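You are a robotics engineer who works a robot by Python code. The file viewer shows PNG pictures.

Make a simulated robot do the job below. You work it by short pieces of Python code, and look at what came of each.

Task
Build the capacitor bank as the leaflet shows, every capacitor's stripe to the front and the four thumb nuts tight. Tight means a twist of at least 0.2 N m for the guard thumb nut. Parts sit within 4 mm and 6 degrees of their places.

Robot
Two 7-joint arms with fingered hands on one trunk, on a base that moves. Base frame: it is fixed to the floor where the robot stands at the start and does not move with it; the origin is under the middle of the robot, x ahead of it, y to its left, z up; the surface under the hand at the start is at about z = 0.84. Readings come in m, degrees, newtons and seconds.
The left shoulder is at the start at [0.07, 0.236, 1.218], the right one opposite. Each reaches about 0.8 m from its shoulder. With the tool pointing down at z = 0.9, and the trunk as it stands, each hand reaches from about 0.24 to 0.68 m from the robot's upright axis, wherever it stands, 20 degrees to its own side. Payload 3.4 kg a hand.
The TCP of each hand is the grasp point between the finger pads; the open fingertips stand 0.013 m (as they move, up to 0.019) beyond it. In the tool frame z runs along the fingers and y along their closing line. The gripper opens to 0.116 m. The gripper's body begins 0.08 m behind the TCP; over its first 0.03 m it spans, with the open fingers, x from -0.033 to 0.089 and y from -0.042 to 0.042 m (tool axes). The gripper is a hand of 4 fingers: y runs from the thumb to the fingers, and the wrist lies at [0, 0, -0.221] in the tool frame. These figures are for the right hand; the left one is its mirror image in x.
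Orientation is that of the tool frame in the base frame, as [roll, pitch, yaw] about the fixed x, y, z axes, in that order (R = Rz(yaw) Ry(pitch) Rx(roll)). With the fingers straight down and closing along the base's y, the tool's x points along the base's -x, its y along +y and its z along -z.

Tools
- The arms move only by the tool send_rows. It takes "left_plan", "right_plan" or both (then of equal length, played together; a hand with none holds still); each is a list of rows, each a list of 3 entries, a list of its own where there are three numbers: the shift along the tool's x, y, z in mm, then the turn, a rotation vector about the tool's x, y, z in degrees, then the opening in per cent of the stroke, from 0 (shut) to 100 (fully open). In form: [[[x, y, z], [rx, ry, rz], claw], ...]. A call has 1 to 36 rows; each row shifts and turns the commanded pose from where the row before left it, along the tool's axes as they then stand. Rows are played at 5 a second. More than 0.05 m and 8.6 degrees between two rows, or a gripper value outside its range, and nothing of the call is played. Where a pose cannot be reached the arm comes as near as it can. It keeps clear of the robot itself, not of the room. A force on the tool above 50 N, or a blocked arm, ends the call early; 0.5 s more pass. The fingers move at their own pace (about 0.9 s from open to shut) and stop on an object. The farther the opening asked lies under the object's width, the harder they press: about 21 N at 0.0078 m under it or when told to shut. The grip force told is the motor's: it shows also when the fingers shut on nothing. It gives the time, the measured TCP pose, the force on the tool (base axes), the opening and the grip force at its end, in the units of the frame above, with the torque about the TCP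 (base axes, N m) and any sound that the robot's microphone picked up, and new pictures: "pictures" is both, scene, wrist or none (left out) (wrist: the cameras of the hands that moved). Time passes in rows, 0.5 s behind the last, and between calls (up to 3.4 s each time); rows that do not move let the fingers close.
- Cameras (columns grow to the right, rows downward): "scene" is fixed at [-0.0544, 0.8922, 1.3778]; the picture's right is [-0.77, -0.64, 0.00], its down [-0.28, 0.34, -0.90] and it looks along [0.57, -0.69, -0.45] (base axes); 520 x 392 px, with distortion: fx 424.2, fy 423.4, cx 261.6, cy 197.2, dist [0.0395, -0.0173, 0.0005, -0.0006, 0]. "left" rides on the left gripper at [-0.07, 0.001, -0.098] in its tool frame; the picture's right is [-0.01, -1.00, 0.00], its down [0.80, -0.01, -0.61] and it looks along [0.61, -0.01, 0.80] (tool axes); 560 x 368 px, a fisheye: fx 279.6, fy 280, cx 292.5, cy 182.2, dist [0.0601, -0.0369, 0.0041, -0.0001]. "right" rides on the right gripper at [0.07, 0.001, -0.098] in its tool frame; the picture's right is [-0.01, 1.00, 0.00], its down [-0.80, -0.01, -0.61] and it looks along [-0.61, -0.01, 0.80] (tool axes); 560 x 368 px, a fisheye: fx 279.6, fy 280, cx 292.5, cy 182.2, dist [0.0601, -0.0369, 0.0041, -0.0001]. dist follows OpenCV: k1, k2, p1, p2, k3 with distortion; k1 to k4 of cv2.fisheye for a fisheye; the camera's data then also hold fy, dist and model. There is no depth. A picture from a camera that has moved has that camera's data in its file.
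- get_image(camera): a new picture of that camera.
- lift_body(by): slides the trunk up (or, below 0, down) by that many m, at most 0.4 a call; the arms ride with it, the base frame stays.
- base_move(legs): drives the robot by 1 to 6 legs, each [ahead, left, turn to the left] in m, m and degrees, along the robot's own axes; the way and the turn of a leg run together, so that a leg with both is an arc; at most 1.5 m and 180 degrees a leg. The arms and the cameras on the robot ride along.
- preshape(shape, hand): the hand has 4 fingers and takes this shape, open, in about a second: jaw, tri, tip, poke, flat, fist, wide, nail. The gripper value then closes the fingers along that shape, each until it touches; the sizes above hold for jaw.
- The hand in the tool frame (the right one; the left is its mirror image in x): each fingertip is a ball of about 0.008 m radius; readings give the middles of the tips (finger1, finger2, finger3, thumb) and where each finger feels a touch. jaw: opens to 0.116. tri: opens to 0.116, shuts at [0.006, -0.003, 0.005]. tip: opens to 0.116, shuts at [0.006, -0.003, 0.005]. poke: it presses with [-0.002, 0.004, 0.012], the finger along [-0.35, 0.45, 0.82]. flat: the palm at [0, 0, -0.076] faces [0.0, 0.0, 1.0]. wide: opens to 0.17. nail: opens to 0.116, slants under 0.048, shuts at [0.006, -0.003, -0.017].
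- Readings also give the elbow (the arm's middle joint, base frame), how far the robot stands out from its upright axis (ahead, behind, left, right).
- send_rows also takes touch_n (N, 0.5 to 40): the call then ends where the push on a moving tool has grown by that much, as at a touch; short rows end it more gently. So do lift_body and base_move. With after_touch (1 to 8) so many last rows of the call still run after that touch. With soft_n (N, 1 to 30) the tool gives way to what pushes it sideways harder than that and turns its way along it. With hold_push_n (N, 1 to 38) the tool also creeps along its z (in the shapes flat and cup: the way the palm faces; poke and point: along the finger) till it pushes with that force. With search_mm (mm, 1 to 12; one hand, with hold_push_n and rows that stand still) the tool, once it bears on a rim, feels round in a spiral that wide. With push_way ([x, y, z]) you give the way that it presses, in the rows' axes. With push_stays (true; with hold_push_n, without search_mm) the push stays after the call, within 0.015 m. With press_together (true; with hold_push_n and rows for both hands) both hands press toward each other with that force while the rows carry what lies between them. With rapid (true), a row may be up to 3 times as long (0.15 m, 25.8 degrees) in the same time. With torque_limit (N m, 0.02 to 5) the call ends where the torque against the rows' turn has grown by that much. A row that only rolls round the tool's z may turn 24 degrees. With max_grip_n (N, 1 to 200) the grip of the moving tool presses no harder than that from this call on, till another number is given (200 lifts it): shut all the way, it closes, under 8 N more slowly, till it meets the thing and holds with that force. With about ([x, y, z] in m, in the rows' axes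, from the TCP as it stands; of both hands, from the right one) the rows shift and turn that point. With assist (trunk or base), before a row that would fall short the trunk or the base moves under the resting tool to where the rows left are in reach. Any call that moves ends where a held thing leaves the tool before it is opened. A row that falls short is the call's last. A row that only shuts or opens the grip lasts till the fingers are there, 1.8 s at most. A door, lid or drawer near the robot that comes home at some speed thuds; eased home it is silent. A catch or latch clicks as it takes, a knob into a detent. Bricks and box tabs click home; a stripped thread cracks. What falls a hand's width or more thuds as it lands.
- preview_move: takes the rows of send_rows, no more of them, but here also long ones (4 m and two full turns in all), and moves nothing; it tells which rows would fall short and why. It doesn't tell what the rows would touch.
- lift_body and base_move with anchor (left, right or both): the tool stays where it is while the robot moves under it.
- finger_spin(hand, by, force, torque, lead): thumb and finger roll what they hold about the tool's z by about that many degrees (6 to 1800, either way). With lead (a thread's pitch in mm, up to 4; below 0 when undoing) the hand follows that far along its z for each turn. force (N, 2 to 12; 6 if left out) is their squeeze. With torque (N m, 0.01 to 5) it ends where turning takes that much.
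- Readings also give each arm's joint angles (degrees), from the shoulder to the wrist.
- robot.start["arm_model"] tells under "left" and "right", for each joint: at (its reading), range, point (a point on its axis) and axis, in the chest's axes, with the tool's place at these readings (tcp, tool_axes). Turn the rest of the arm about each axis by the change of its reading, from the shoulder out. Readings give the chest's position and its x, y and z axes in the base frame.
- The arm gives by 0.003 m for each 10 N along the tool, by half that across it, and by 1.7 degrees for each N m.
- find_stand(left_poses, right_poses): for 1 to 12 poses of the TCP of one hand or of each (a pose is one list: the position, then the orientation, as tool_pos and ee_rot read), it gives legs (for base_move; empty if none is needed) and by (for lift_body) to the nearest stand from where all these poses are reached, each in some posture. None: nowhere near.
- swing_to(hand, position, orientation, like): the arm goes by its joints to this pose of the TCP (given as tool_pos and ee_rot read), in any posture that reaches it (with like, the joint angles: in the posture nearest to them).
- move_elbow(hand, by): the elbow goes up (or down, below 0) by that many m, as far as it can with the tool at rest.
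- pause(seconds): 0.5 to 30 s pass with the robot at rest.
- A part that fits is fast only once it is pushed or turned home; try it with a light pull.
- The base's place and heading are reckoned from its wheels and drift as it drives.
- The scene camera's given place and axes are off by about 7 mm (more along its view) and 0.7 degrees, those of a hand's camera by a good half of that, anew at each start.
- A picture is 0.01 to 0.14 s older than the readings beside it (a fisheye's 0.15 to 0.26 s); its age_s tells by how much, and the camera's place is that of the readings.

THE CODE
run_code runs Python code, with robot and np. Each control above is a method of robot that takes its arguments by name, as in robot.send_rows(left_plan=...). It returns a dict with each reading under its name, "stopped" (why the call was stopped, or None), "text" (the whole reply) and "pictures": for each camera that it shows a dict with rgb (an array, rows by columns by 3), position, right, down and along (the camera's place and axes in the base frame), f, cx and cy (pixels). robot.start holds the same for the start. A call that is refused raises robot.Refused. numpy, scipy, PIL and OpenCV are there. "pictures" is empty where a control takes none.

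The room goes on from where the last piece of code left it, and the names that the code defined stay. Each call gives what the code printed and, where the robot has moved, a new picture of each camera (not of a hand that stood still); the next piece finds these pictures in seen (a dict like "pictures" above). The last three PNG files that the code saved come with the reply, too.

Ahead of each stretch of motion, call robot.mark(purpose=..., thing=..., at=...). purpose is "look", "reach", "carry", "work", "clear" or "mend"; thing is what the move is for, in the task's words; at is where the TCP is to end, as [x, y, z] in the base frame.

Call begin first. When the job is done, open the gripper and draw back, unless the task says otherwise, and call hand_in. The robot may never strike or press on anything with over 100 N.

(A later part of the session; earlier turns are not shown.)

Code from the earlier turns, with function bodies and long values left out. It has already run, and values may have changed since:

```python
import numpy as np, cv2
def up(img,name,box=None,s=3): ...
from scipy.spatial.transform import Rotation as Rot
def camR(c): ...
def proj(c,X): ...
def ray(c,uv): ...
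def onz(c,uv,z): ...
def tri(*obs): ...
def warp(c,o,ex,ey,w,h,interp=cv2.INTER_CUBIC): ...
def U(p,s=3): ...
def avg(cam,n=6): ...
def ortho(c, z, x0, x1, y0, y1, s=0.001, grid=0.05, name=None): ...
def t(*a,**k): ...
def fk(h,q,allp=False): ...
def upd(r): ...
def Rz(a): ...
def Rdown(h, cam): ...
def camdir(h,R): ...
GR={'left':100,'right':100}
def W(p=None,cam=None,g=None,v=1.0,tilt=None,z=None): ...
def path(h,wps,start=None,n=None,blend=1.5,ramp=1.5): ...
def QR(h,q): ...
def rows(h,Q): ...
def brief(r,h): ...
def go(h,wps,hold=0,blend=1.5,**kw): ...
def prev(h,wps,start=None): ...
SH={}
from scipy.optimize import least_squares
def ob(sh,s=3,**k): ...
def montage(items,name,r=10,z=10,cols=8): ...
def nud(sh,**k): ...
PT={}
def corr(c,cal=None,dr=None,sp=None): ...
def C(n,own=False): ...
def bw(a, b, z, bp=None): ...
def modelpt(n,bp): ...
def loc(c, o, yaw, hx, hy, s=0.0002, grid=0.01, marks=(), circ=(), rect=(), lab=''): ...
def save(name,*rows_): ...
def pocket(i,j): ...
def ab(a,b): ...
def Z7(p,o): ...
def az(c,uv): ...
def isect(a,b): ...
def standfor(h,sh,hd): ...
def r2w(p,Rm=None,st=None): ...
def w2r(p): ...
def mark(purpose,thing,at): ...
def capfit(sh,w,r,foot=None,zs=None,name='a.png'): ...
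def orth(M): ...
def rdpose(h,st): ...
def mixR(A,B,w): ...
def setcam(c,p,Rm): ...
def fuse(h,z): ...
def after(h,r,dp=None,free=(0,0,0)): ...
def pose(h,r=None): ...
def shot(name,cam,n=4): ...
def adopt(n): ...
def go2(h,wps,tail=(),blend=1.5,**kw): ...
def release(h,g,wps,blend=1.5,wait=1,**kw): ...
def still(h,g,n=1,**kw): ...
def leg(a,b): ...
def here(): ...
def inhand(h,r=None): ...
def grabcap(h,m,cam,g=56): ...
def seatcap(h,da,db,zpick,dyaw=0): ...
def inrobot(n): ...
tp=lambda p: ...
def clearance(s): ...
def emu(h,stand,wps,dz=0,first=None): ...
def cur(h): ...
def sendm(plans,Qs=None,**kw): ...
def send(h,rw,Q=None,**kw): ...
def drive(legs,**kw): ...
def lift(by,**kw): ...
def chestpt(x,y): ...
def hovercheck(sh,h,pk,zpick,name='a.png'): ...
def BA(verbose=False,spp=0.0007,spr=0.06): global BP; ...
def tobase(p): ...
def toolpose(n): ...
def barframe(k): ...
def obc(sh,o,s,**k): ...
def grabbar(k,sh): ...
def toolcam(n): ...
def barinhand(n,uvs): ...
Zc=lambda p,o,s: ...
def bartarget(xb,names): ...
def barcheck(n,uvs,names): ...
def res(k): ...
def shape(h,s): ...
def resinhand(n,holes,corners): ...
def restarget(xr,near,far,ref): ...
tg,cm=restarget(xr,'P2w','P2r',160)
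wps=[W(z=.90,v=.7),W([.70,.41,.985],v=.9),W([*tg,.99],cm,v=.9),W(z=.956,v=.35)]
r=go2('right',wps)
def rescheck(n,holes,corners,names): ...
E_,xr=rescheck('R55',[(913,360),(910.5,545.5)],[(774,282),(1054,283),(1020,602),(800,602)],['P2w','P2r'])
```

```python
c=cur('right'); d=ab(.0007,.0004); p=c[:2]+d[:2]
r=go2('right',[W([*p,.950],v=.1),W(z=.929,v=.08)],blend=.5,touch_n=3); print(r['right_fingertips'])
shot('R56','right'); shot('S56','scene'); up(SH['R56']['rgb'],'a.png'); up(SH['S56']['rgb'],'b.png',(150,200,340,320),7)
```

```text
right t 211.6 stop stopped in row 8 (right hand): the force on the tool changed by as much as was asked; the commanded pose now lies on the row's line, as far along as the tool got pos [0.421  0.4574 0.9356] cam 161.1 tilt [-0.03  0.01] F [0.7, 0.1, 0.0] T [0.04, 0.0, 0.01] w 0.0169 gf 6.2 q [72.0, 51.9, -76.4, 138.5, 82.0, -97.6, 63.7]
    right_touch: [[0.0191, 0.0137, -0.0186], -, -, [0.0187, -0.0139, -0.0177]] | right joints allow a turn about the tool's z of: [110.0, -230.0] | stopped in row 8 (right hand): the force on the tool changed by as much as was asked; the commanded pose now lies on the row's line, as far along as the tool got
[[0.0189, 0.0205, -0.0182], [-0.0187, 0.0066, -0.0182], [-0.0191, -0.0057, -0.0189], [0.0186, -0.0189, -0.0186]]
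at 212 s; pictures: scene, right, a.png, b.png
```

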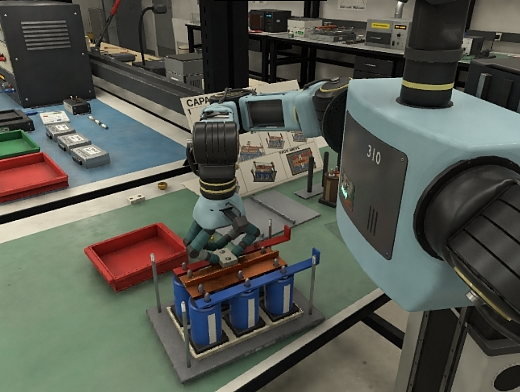

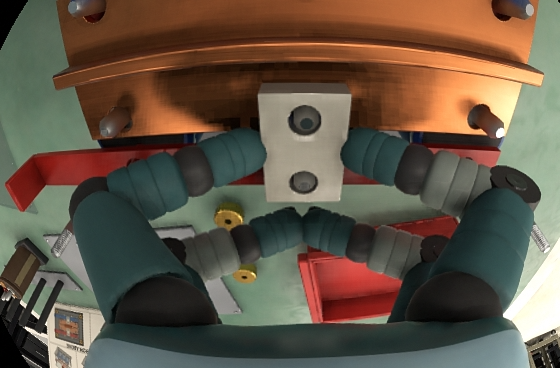

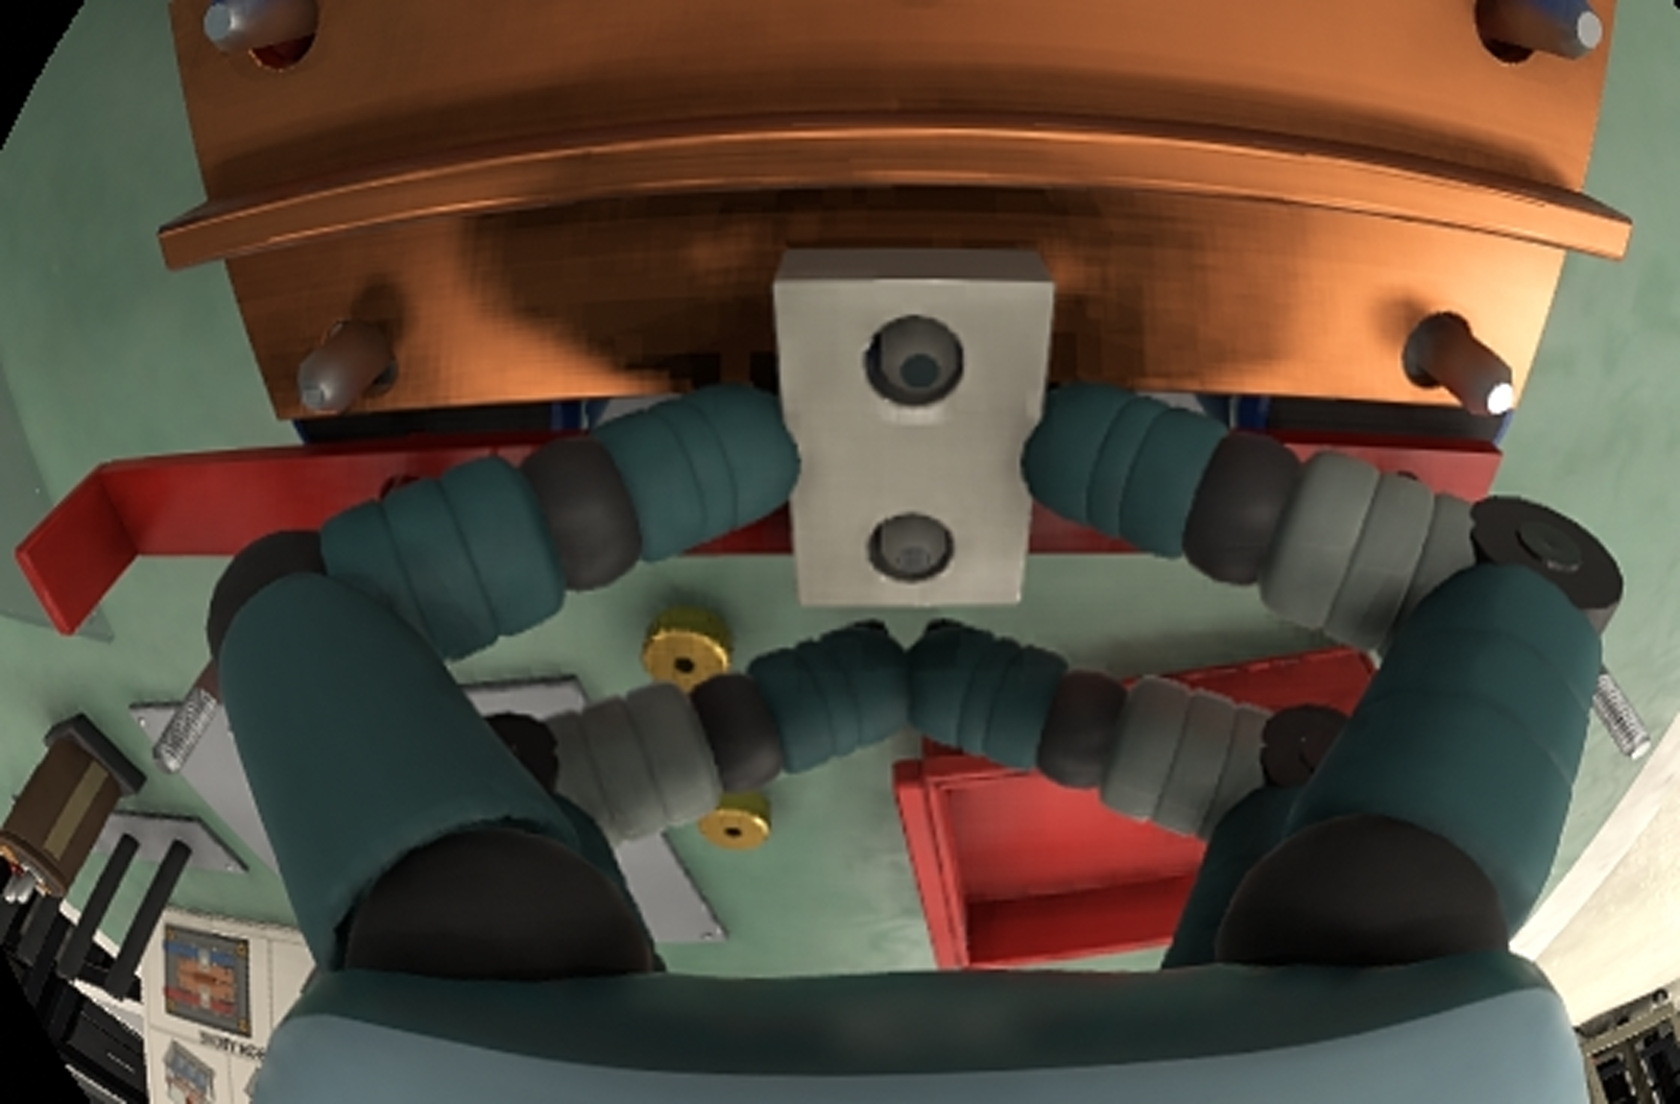

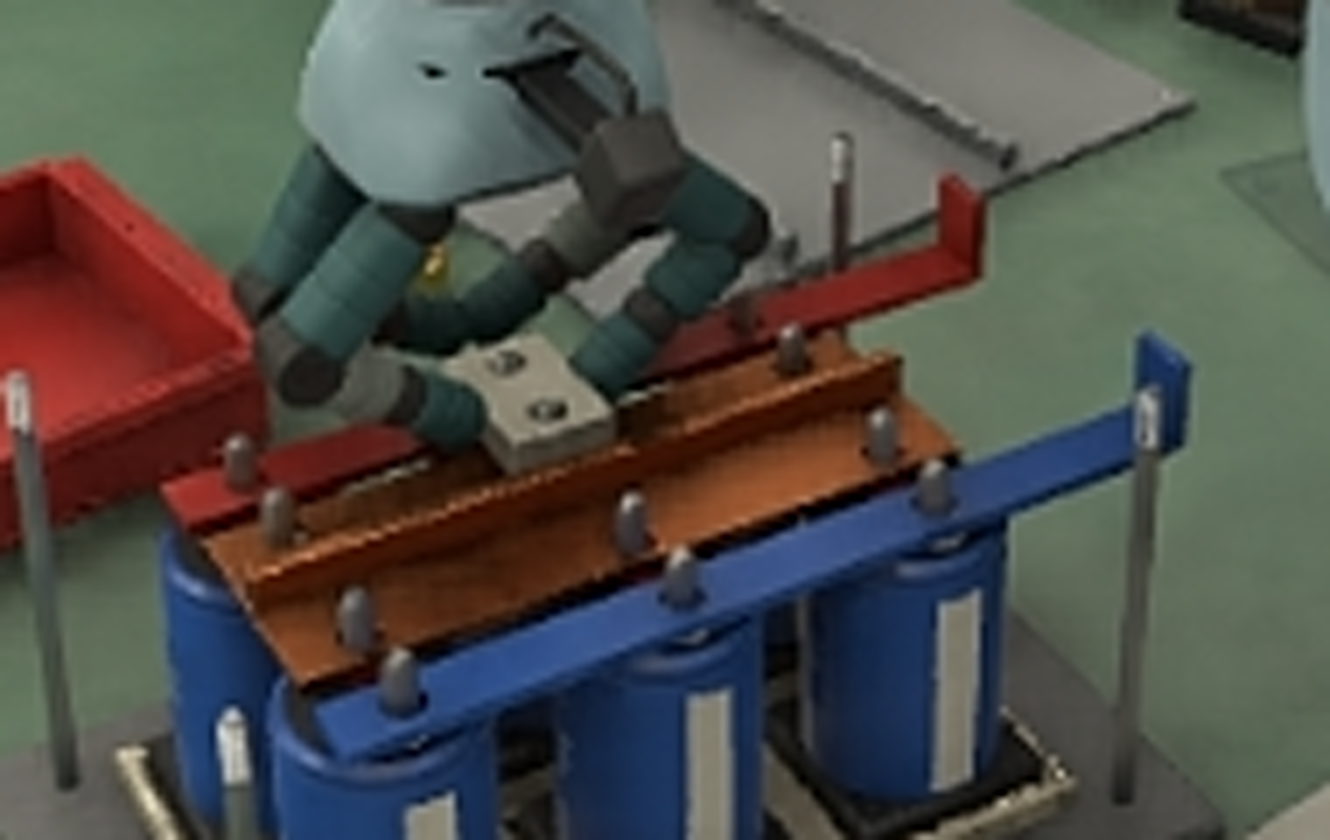

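```python
c=cur('right')
mark('clear','resistor',[c[0],c[1],.975])
GR['right']=34
rw=[[[0,0,-1.5],[0,0,0],34.],[[0,0,-1.0],[0,0,0],34.]]
Q=path('right',[W(z=.975,v=.4)],start=c+[0,0,.0025,0,0,0,0],blend=1); Q[:,6]=34
r=send('right',rw+rows('right',Q),Q)
shot('R57','right'); up(SH['R57']['rgb'],'a.png')
m,y=res('Rb'); cm=y+360
g=m[:2]-(Rdown('right',cm)@[.019,0,0])[:2]; print(g,cm)
wps=[W([.56,.44,1.0],190),W([.80,.37,.96],245),W([*g,.875],cm,v=.8)]
prev('right',wps+[W(z=.83)])
```

```text
right t 213.2 stop None pos [0.421  0.4573 0.9751] cam 161.1 tilt [-0.01 -0.03] F [0.4, -0.6, 0.7] T [0.0, -0.03, 0.03] w 0.0399 gf 0.0 q [76.1, 51.0, -71.5, 138.5, 89.7, -101.4, 65.1]
    right joints allow a turn about the tool's z of: [100.0, -230.0]
[0.90056303 0.33921467] 263.2560249301669
17 rows: right hand would fall short: row 17 (row 17: the arm is stretched; short by 0.015 m and 0.0 degrees; the last pose is in reach with the trunk moved by -0.05 m; with assist the robot looks for a place from which the rows are in reach)
right fingertips at the last pose, as now bent (base frame): [[0.872, 0.323, 0.846], [0.876, 0.361, 0.846], [0.928, 0.355, 0.847], [0.924, 0.317, 0.845]]
at 213 s; pictures: scene, right, a.png
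```

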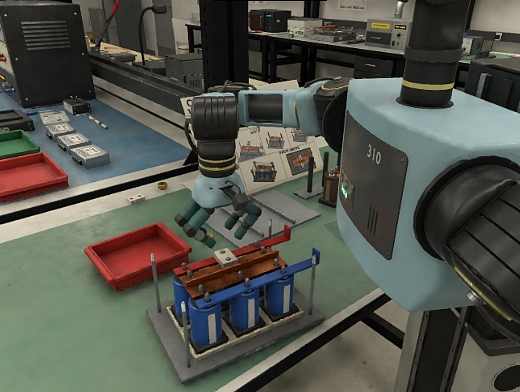

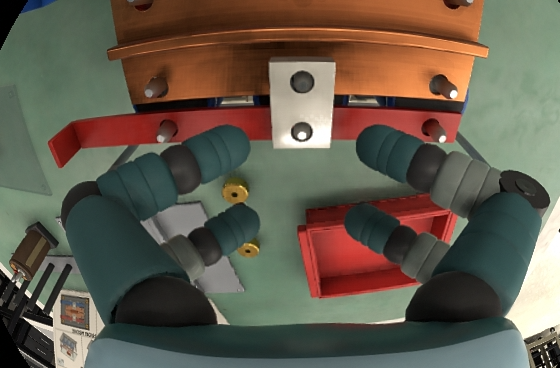

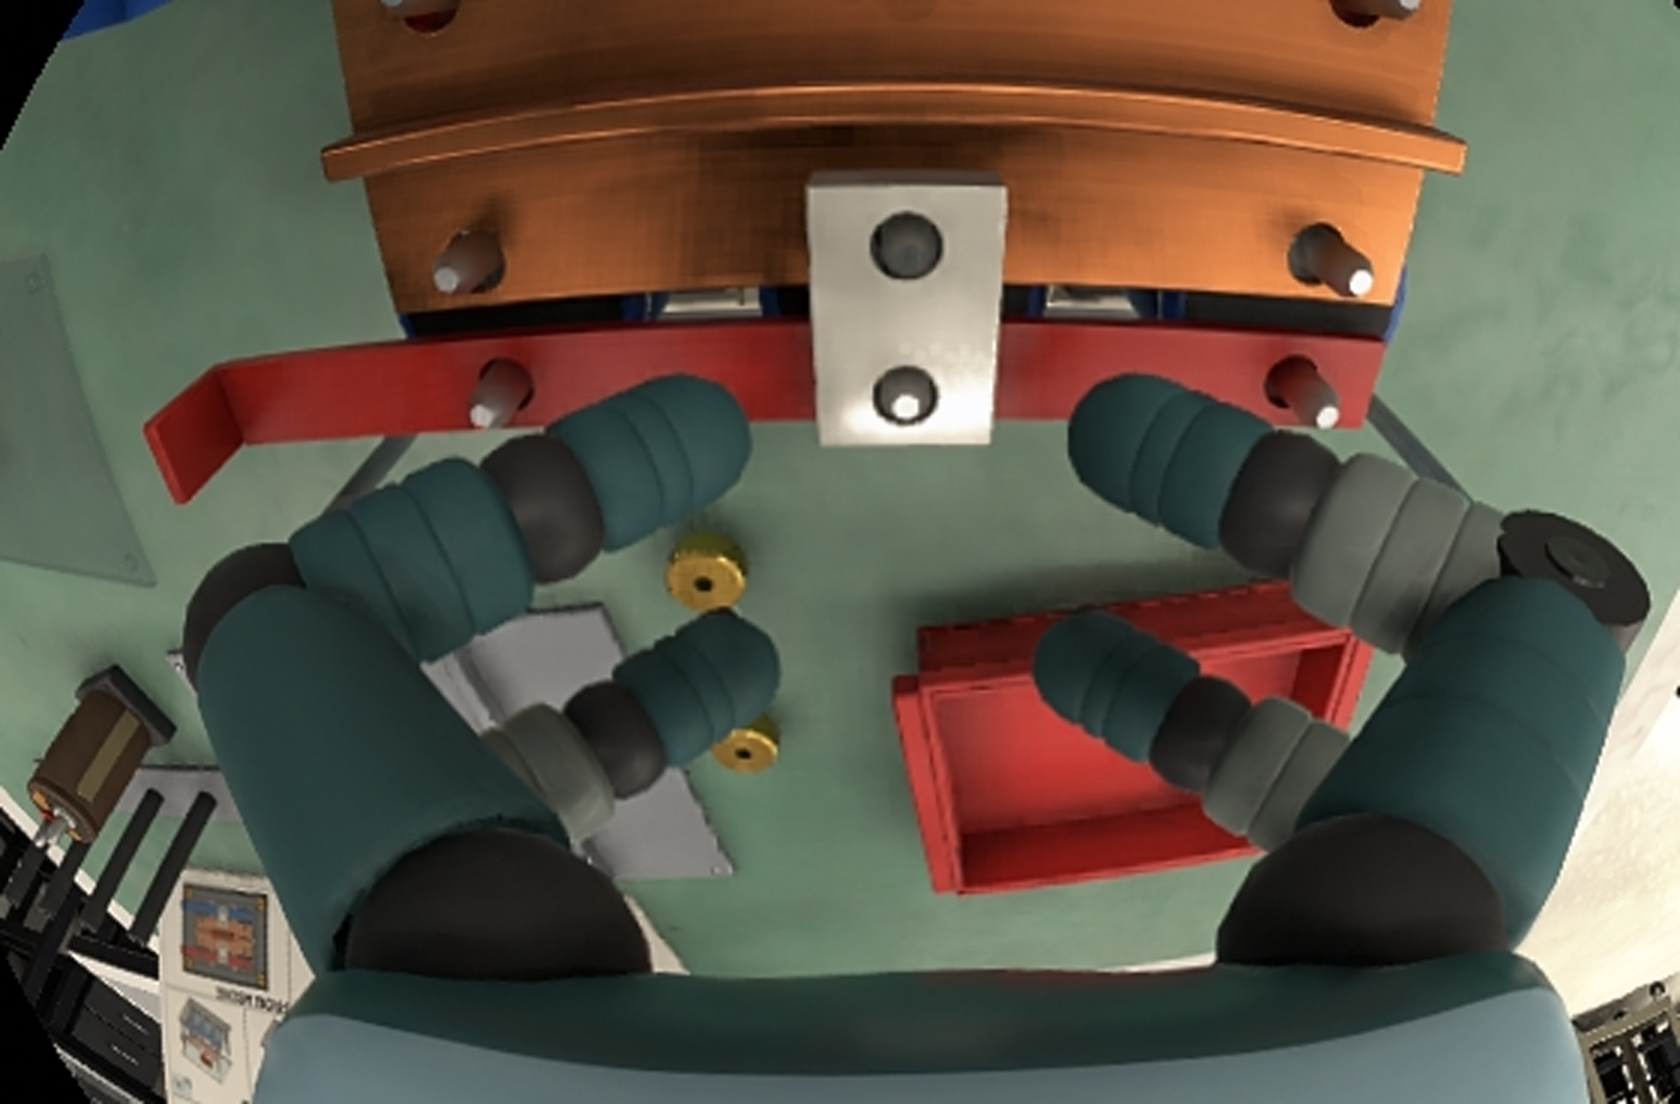

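```python
m,y=res('Rb'); cm=y+360
g=m[:2]-(Rdown('right',cm)@[-.019,0,0])[:2]; print(g,cm)
wps=[W([.56,.44,1.0],185),W([.80,.38,.95],235),W([*g,.875],cm,v=.8)]
r=prev('right',wps+[W(z=.826)])
tg=((PT['P5r']+PT['P5w'])/2-Rdown('right',161)@[-.019,0,0])[:2]
r=prev('right',wps+[W(z=.83),W(z=.9),W([.78,.39,.97],235),W([*tg,.995],161),W(z=.935)])
```

```text
[0.89610058 0.3014776 ] 263.2560249301669
16 rows: every row is in reach
right fingertips at the last pose, as now bent (base frame): [[0.868, 0.286, 0.842], [0.872, 0.324, 0.843], [0.924, 0.318, 0.843], [0.919, 0.28, 0.842]]
33 rows: every row is in reach
right fingertips at the last pose, as now bent (base frame): [[0.31, 0.522, 0.951], [0.346, 0.509, 0.951], [0.329, 0.46, 0.951], [0.294, 0.472, 0.95]]
at 213 s; pictures: scene
```

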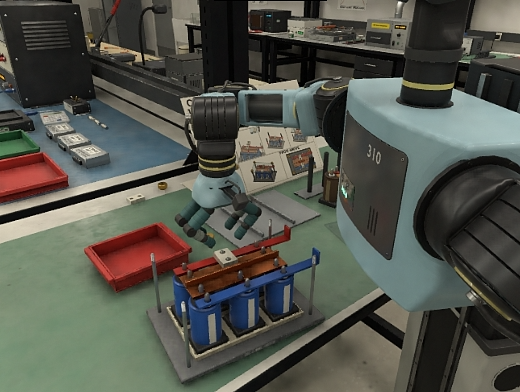

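```python
mark('reach','resistor',[*g,.832])
r=go2('right',wps); print(r['right_elbow'])
shot('R58','right'); shot('S58','scene'); up(SH['R58']['rgb'],'a.png')
```

```text
right t 217.0 stop None pos [0.8953 0.3011 0.8753] cam 263.3 tilt [0.03 0.03] F [0.5, 0.6, 0.3] T [0.0, 0.01, 0.02] w 0.0399 gf 0.1 q [70.1, 60.1, -68.6, 39.5, 80.8, -84.9, -145.3]
    right joints allow a turn about the tool's z of: [310.0, -20.0]
[0.6159, 0.1811, 1.1287]
at 217 s; pictures: scene, right, a.png
```

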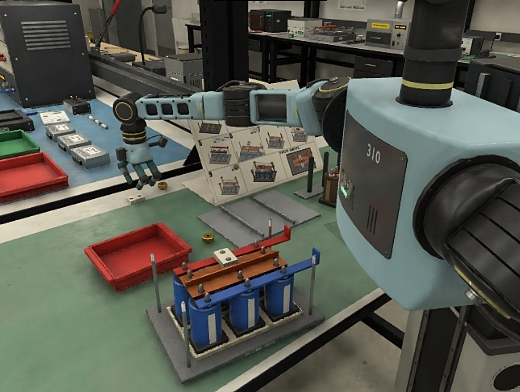

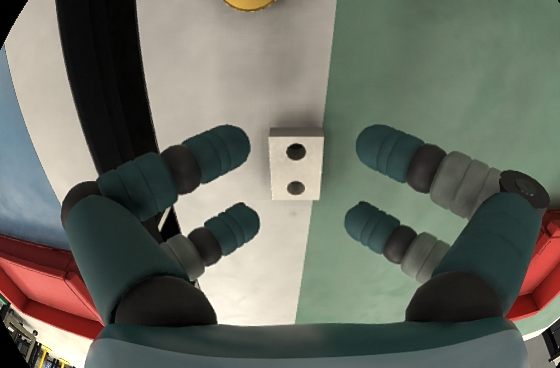

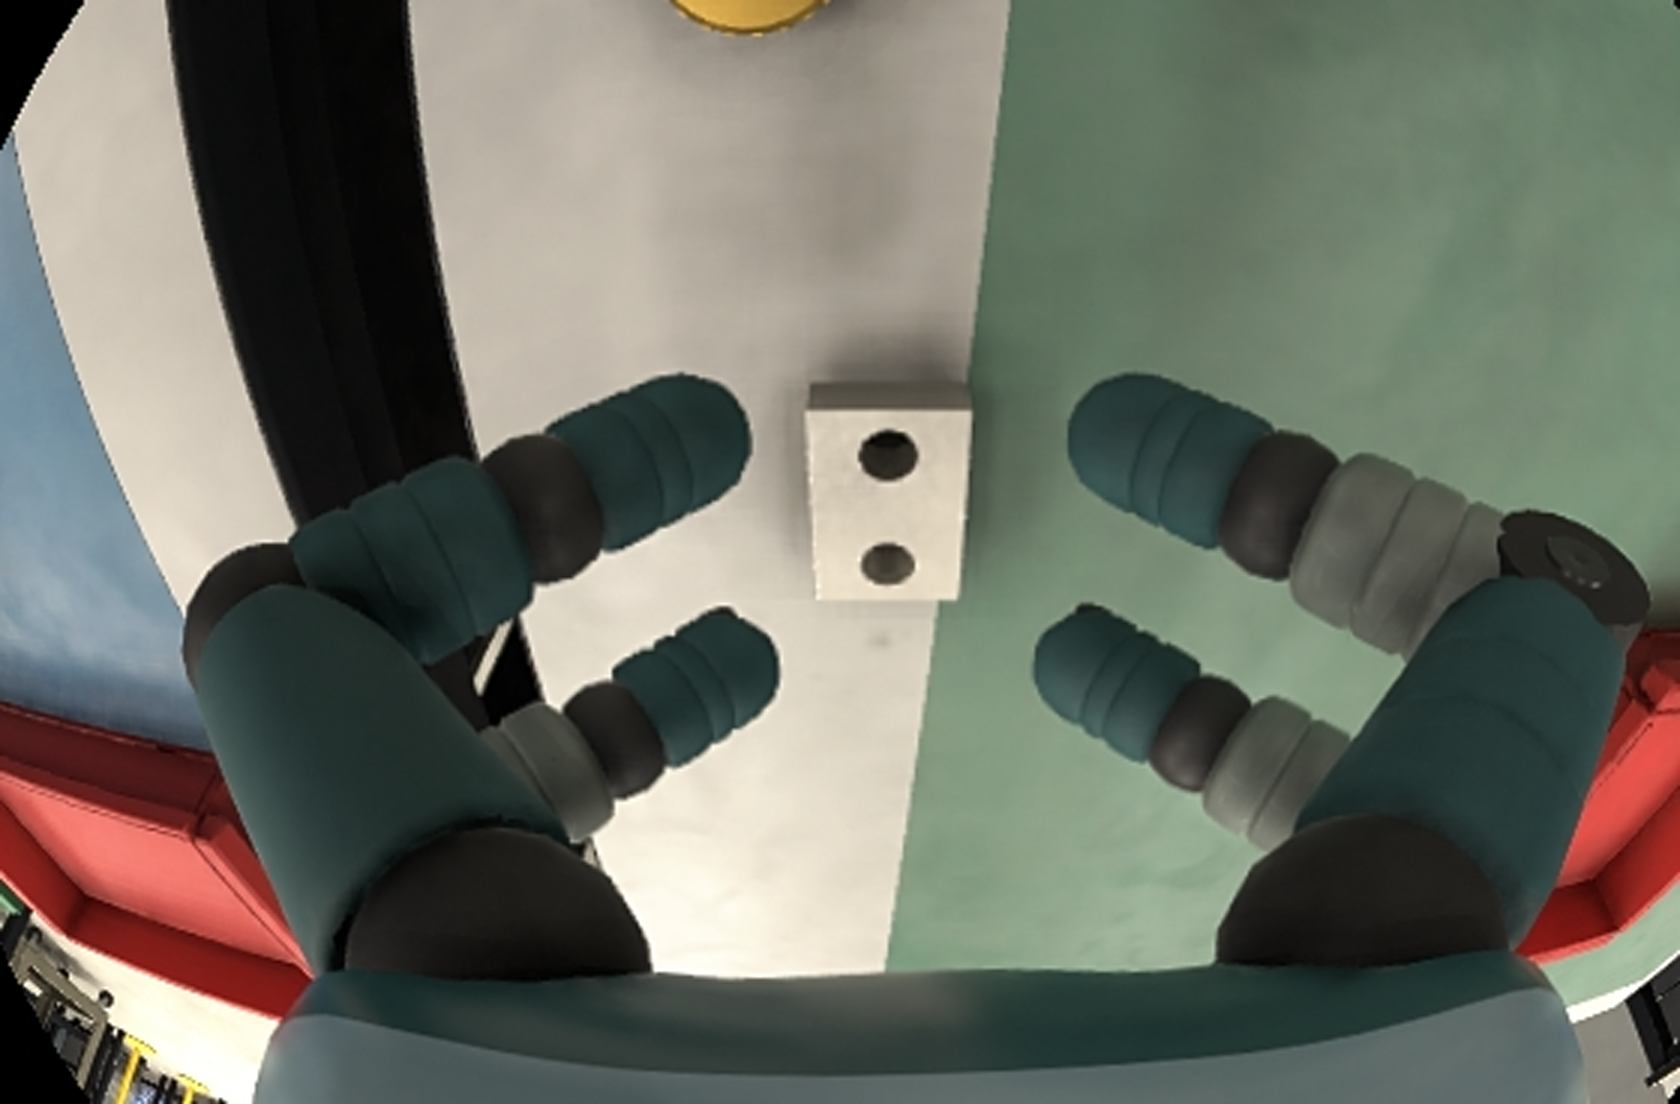

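```python
ob('R58',s=3,Rb2=(888,454),Rb1=(887.5,564))
BA(); adopt('R58')
xr,H=resinhand('R58',[(888,454),(887.5,564)],[(807,410),(971,410),(958,599),(816,599)])
c=cur('right'); p,Rm=toolpose('R58'); m=p+Rm@xr[:3]; print(m,res('Rb'))
m=res('Rb')[0]; cm=c[3]-np.degrees(xr[3]); g=m[:2]-(Rdown('right',cm)@[-.019,0,0])[:2]; print(g,cm,c)
r=go2('right',[W([*g,.858],cm,v=.4),W(z=.840,v=.35)],blend=1)
r=go2('right',[W(z=.826,v=.08)],blend=.5,touch_n=3)
shot('R59','right'); up(SH['R59']['rgb'],'a.png')
```

```text
rms px 0.33 big []
right [-3.4  2.5  1.7] [-0.2  -0.08 -0.  ] BP [0.3718 0.4756] -18.97 [0.1151 0.0699 0.8513 0.9757 0.1031 0.0668 0.8581] stand [-0.69  2.36 -0.15]
{'R51': [0.97, 0.58, 0.41, 0.01, -0.02, 0.02], 'R55': [-0.52, -0.46, -0.48, -0.01, 0.02, -0.04], 'R58': [-1.04, 0.14, -0.09, -0.0, 0.02, 0.01]}
resistor in hand [-20.2  -2.2  26. ] yaw,pitch [ 0.63 -0.14] res 0.3
[0.89902666 0.32055336 0.84879172] (array([0.89895101, 0.32018708, 0.84923405]), np.float64(-96.85872294122198))
[0.89651331 0.30134411] 262.6286421892433 [8.94533643e-01 3.00697671e-01 8.74791361e-01 2.63259422e+02
 3.36467454e-02 2.57462605e-02 3.40000000e+01]
right t 218.6 stop None pos [0.8966 0.3013 0.8401] cam 262.7 tilt [ 0. -0.] F [-0.2, -0.8, -0.3] T [0.03, 0.01, 0.02] w 0.0399 gf 0.0 q [67.9, 54.7, -68.2, 30.2, 80.7, -80.9, -149.0]
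    right joints allow a turn about the tool's z of: [320.0, -20.0]
right t 220.2 stop stopped in row 5 (right hand): the force on the tool changed by as much as was asked; the commanded pose now lies on the row's line, as far along as the tool got pos [0.8968 0.3013 0.8336] cam 262.7 tilt [-0.03 -0.03] F [-0.6, 0.1, 0.6] T [0.0, -0.02, -0.01] w 0.0394 gf 0.2 q [67.4, 53.7, -67.9, 28.5, 80.5, -80.1, -149.8]
    right_touch: [-, -, -, [0.0181, -0.0248, -0.0057]] | right joints allow a turn about the tool's z of: [320.0, -20.0] | stopped in row 5 (right hand): the force on the tool changed by as much as was asked; the commanded pose now lies on the row's line, as far along as the tool got
at 220 s; pictures: scene, right, a.png
```

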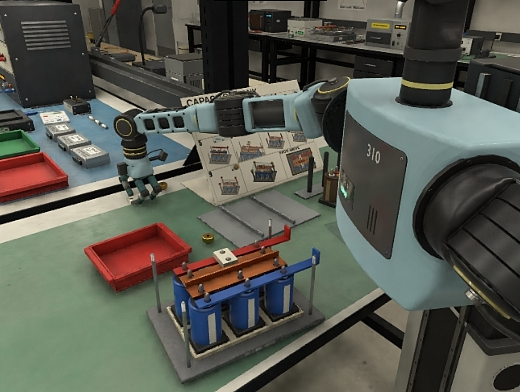

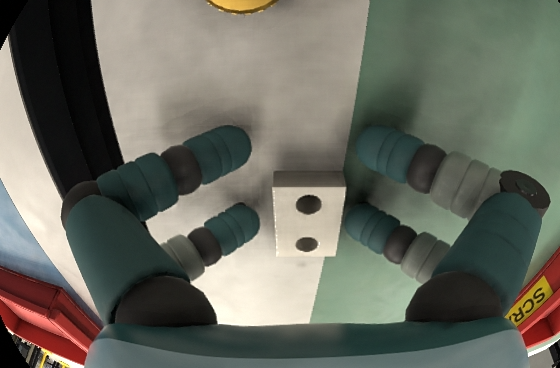

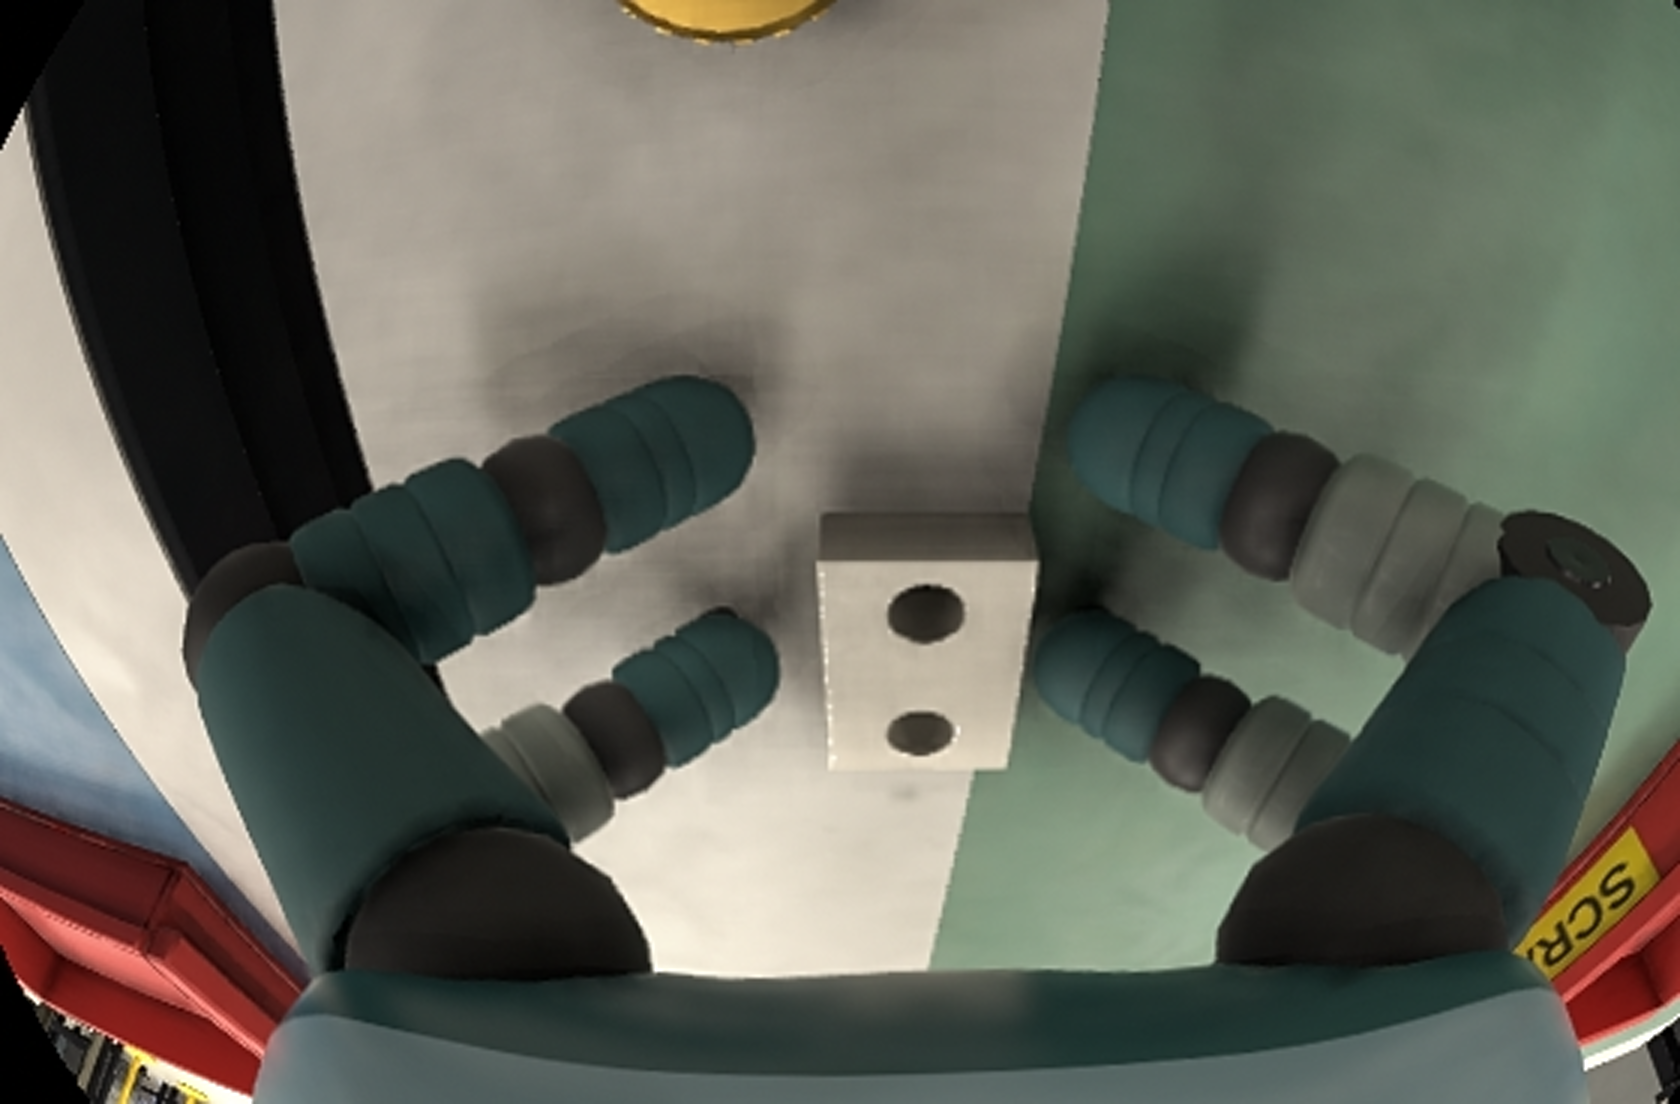

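```python
r=still('right',0,3,max_grip_n=6,hold_push_n=3); print(r['right_fingertips'])
T=r['right_touch'] if 'right_touch' in r else None; print(T)
ft=np.array(r['right_fingertips'])
if ft[1,1]-ft[2,1]>.035:
    tF=(PT['P5r']+PT['P5w'])/2
    mark('carry','resistor',[tF[0]-.018,tF[1]+.006,.935])
    r=go2('right',[W(z=.857,v=.18)],blend=.7); print(r['right_fingertips'])
shot('R60','right'); up(SH['R60']['rgb'],'a.png')
```

```text
right t 225.7 stop None pos [0.8969 0.3013 0.8331] cam 262.8 tilt [-0.02 -0.02] F [-0.7, -0.3, 0.2] T [-0.02, 0.03, -0.01] w 0.0064 gf 5.8 q [67.4, 53.6, -67.9, 28.4, 80.6, -80.1, -149.8]
    right_mean force: [0.01, 0.01, -0.27] | right_touch: [-, [-0.0191, 0.0135, -0.0165], [-0.0192, -0.0138, -0.0166], -] | right joints allow a turn about the tool's z of: [320.0, -20.0]
[[0.0189, 0.0058, -0.0181], [-0.0197, 0.0197, -0.0173], [-0.019, -0.0198, -0.0169], [0.0186, -0.0062, -0.0184]]
[None, [-0.0191, 0.0135, -0.0165], [-0.0192, -0.0138, -0.0166], None]
right t 227.2 stop None pos [0.897  0.3015 0.8566] cam 262.8 tilt [0. 0.] F [0.4, -0.5, 0.5] T [0.0, 0.01, -0.02] w 0.0064 gf 6.6 q [68.6, 56.8, -67.4, 34.2, 79.8, -83.0, -147.1]
    right_touch: [-, [-0.0185, 0.0143, -0.0172], [-0.0195, -0.0149, -0.0171], -] | right joints allow a turn about the tool's z of: [320.0, -20.0]
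[[0.0189, 0.0058, -0.0181], [-0.0197, 0.0197, -0.0173], [-0.019, -0.0198, -0.0169], [0.0186, -0.0062, -0.0184]]
at 229 s; pictures: scene, right, a.png
```

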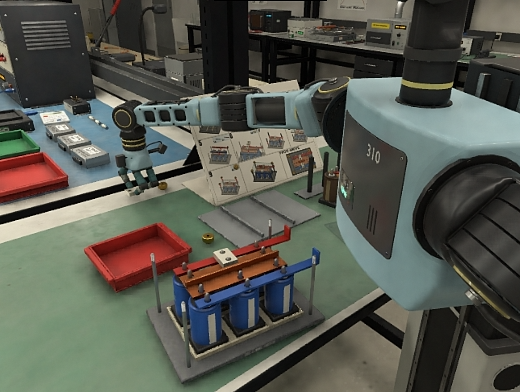

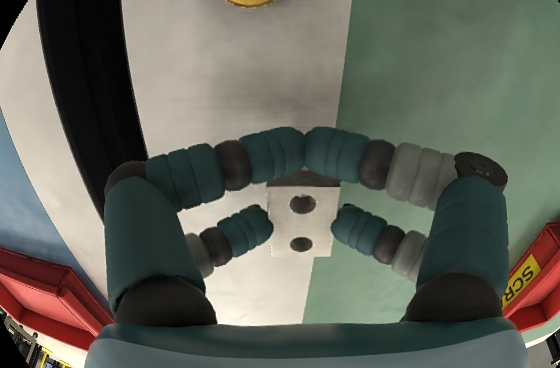

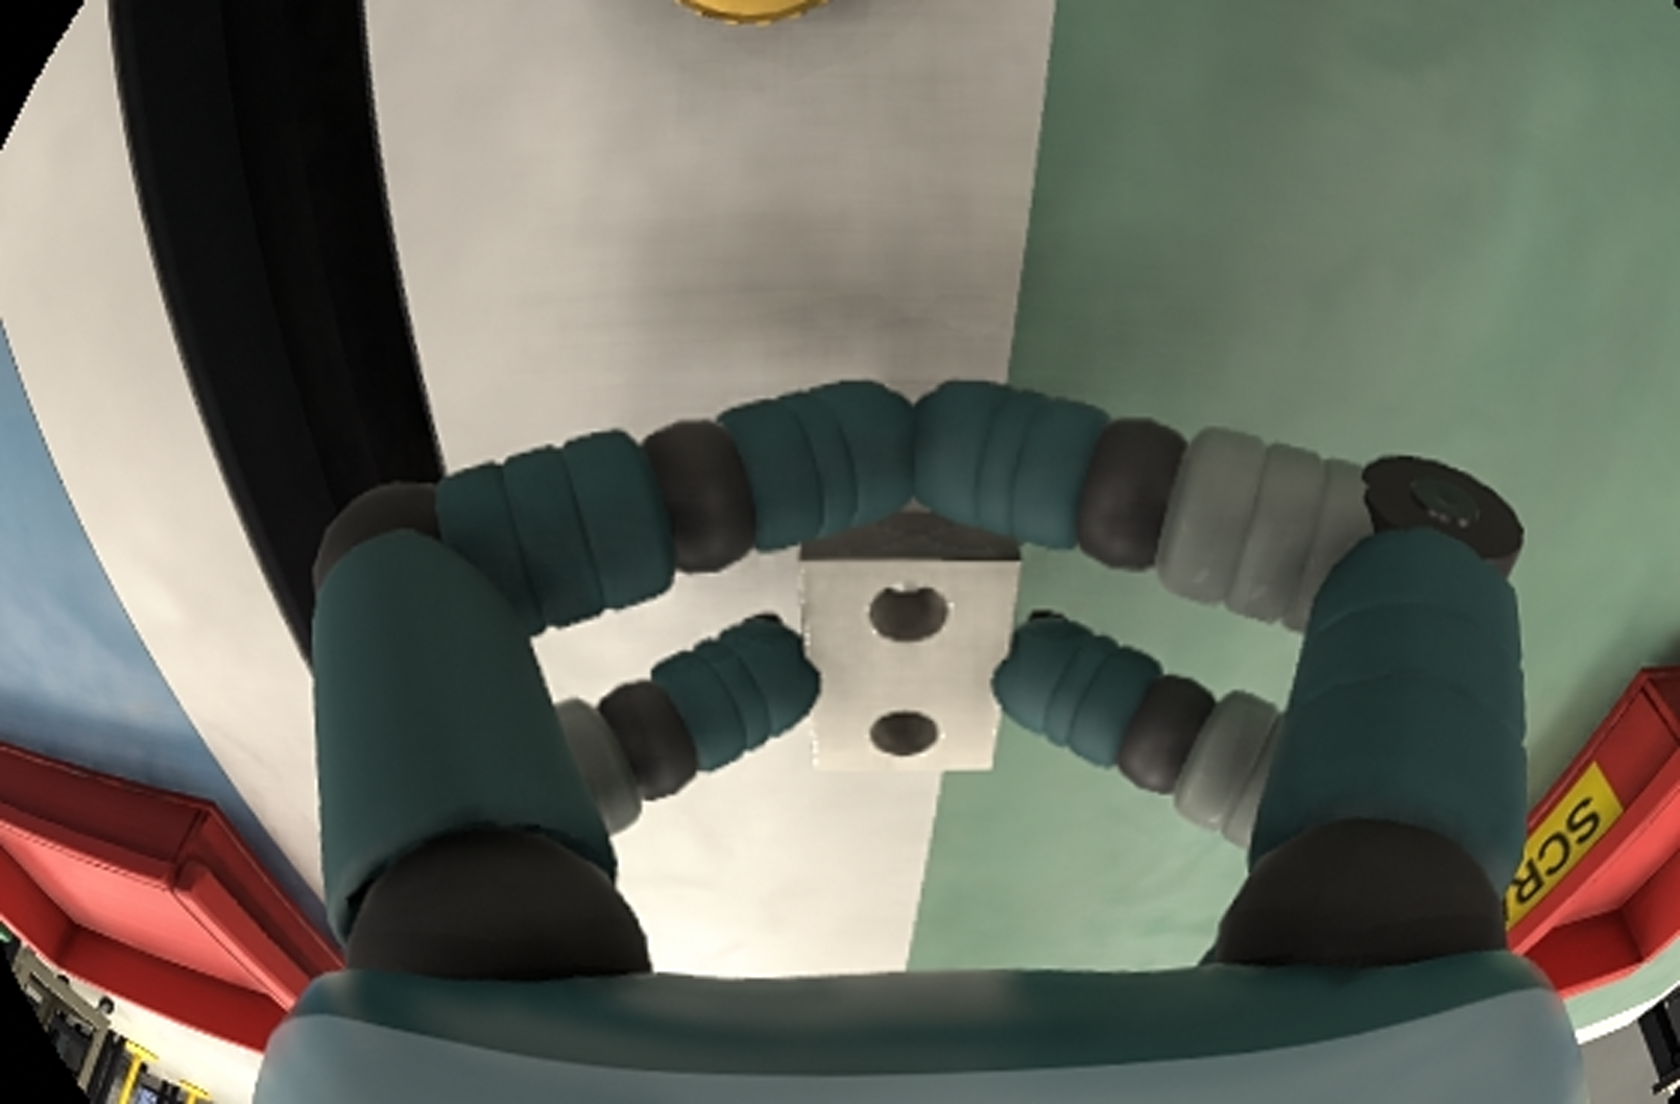

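```python
xr0,_=resinhand('R59',[(926,613),(920,733)],[(817,561),(1038,561),(1006,768),(829,769)])
xr,H=resinhand('R60',[(908.5,613),(903.5,733)],[(799,561),(1020,561),(992,769),(815,769)])
tg,cm=restarget(xr,'P5w','P5r',160); print(tg,cm)
wps=[W([.885,.31,.885],260,v=.5),W([.78,.39,.96],235,v=.7),W([.56,.45,.99],190,v=.8),W([*tg,.992],cm,v=.7),W(z=.958,v=.35)]
r=go2('right',wps,blend=2); print(r['right_elbow'],r['right_fingertips'])
shot('R61','right'); shot('S61','scene'); up(SH['R61']['rgb'],'a.png')
```

```text
resistor in hand [-18.2   2.3 -17.1] yaw,pitch [ 0.54 -0.01] res 0.37
resistor in hand [-18.3   0.1 -17. ] yaw,pitch [ 0.58 -0.19] res 0.46
[0.32147742 0.49169904] 161.32862376037053
   !! reading off the plan by [-0.1  3.5  1.1]
right t 236.9 stop None pos [0.3214 0.4952 0.9591] cam 161.3 tilt [-0.02  0.04] F [-0.9, -0.2, -0.2] T [0.02, 0.0, 0.02] w 0.0064 gf 6.1 q [83.7, 27.5, -83.9, 132.9, 88.1, -96.0, 83.6]
    right_touch: [-, [-0.0189, 0.014, -0.017], [-0.0192, -0.014, -0.0171], -] | right joints allow a turn about the tool's z of: [90.0, -250.0]
[0.5847, 0.3403, 1.1478] [[0.0189, 0.0058, -0.0181], [-0.0197, 0.0197, -0.0173], [-0.019, -0.0198, -0.0169], [0.0186, -0.0062, -0.0184]]
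at 240 s; pictures: scene, right, a.png
```

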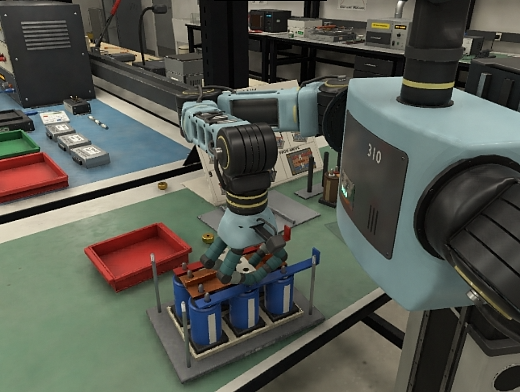

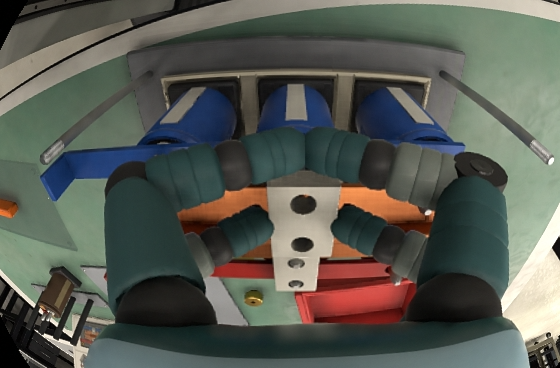

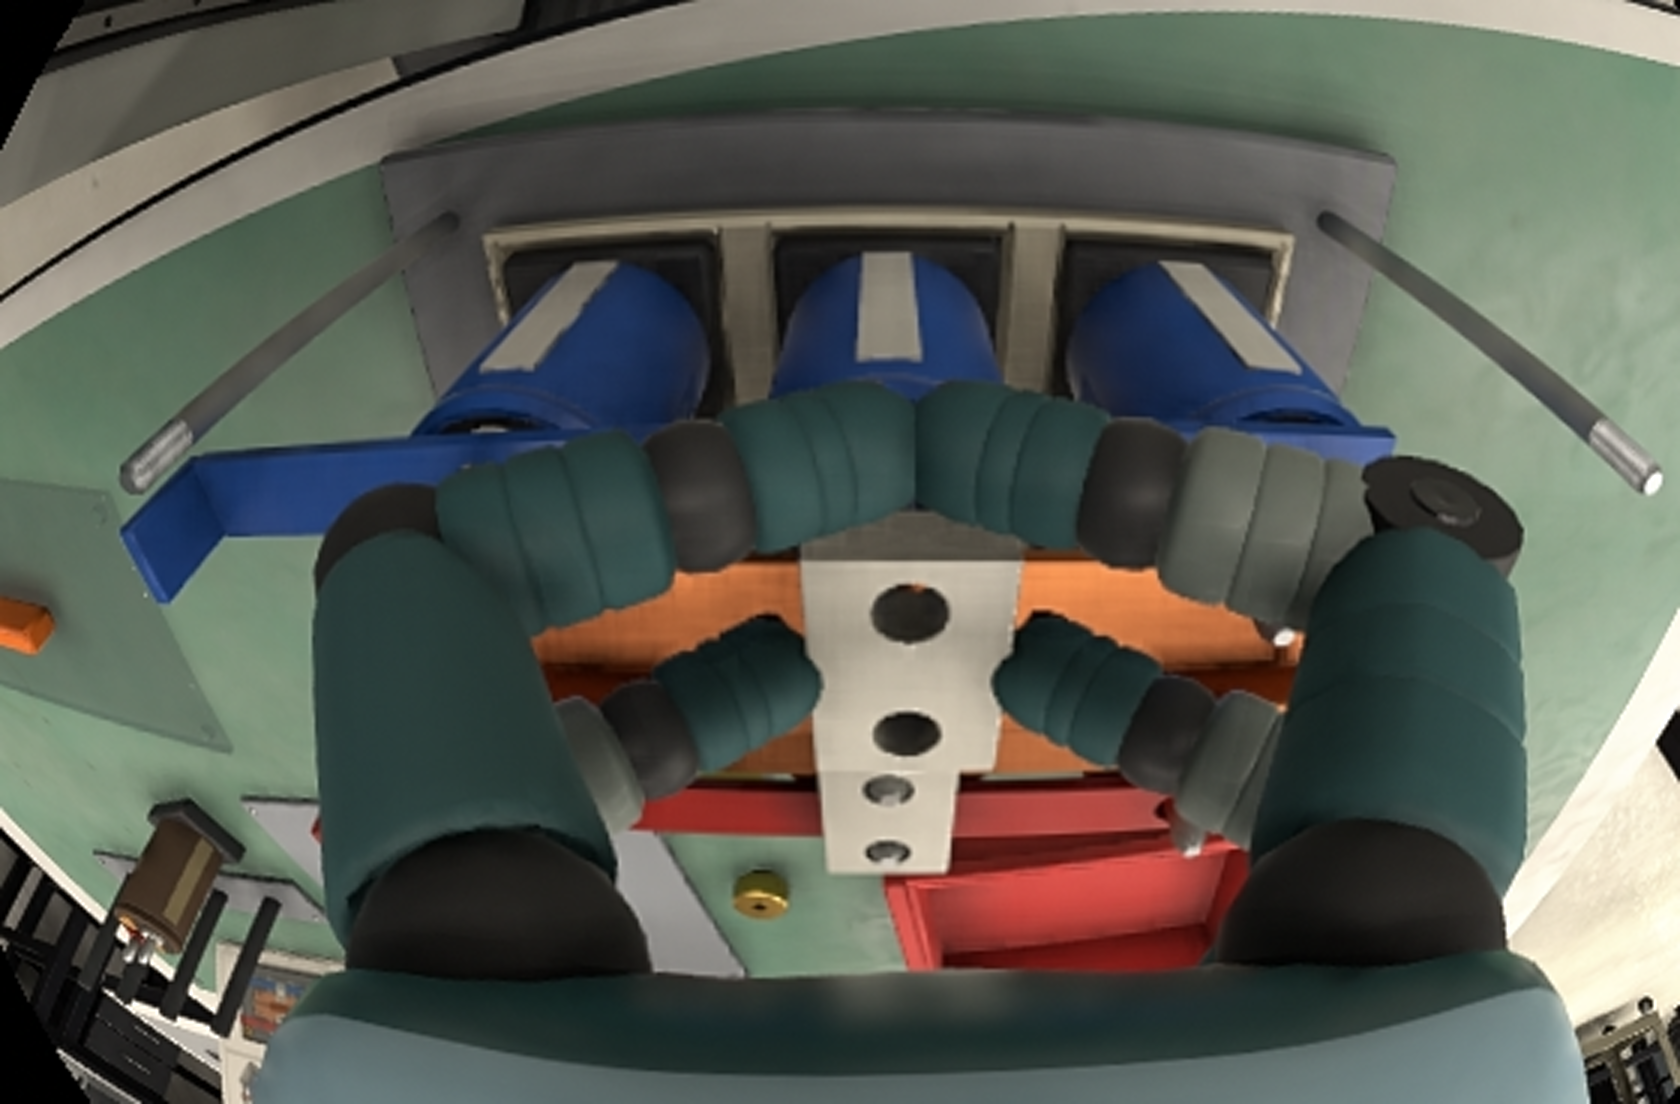

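```python
ob('R61',s=3,rtFL=(1652,482),rtFR=(131,480),P6r=(1283,637),P1r=(1191,851),n1=(759,907),P2r=(887,858),P2w=(888,795))
BA(); adopt('R61')
E_,xr=rescheck('R61',[(910.5,613),(907,733.5)],[(801,561),(1022,561),(995,770),(817,770)],['P5w','P5r'])
```

```text
rms px 1.32 big [(('R61', 'n1'), [-9.8, -35.7])]
right [-3.4  2.5  1.7] [-0.2  -0.09 -0.  ] BP [0.3718 0.4756] -18.98 [0.1151 0.0699 0.8512 0.9757 0.1031 0.0668 0.8581] stand [-0.72  2.34 -0.15]
{'R55': [-0.45, -0.45, -0.51, -0.01, 0.01, -0.04], 'R58': [-1.07, 0.16, -0.08, 0.0, 0.02, 0.01], 'R61': [-0.21, -0.24, -0.17, -0.04, 0.04, -0.01]}
resistor in hand [-18.2   0.4 -17.1] yaw,pitch [ 0.37 -0.42] res 0.52
hole minus stud (a,b,z mm)
 [[ 0.4  2.6 19.5]
 [ 0.5  2.7 19.8]]
at 240 s; pictures: none, as the robot has not moved
```

```python
nud('R61',n1=None); ob('R61',s=3,n2=(759,907))
BA(); adopt('R61')
E_,xr=rescheck('R61',[(910.5,613),(907,733.5)],[(801,561),(1022,561),(995,770),(817,770)],['P5w','P5r'])
e=E_.mean(0)/1000
assert np.abs(e[:2]).max()<.004
c=cur('right'); p=c[:2]-ab(e[0],e[1])[:2]
r=go2('right',[W([*p,.9525],v=.1),W(z=.930,v=.08)],blend=.5,touch_n=3); print(r['right_fingertips'])
shot('R62','right'); shot('S62','scene'); up(SH['R62']['rgb'],'a.png'); up(SH['S62']['rgb'],'b.png',(150,200,340,320),7)
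```

```text
rms px 0.33 big []
right [-3.5  2.5  1.7] [-0.21 -0.08 -0.  ] BP [0.3718 0.4756] -18.97 [0.1151 0.0699 0.8512 0.9757 0.1031 0.0668 0.8581] stand [-0.71  2.27 -0.14]
{'R55': [-0.44, -0.44, -0.49, -0.01, 0.02, -0.04], 'R58': [-1.06, 0.15, -0.08, 0.0, 0.02, 0.01], 'R61': [-0.17, -0.27, -0.22, -0.03, 0.02, 0.03]}
resistor in hand [-18.2   0.4 -17.1] yaw,pitch [ 0.37 -0.42] res 0.52
hole minus stud (a,b,z mm)
 [[ 0.5  2.6 19.5]
 [ 0.6  2.8 19.7]]
right t 244.0 stop stopped in row 9 (right hand): the force on the tool changed by as much as was asked; the commanded pose now lies on the row's line, as far along as the tool got pos [0.3213 0.4914 0.9365] cam 161.3 tilt [-0.03  0.01] F [0.8, -0.6, 1.3] T [0.03, -0.02, -0.01] w 0.0068 gf 6.1 q [82.8, 28.0, -87.7, 133.3, 84.6, -93.5, 83.7]
    right_touch: [-, [-0.019, 0.0139, -0.0178], [-0.0188, -0.0142, -0.018], -] | right joints allow a turn about the tool's z of: [90.0, -250.0] | stopped in row 9 (right hand): the force on the tool changed by as much as was asked; the commanded pose now lies on the row's line, as far along as the tool got
[[0.0189, 0.0058, -0.0181], [-0.0193, 0.0204, -0.0183], [-0.019, -0.0196, -0.0179], [0.0186, -0.0062, -0.0184]]
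at 247 s; pictures: scene, right, a.png, b.png
```

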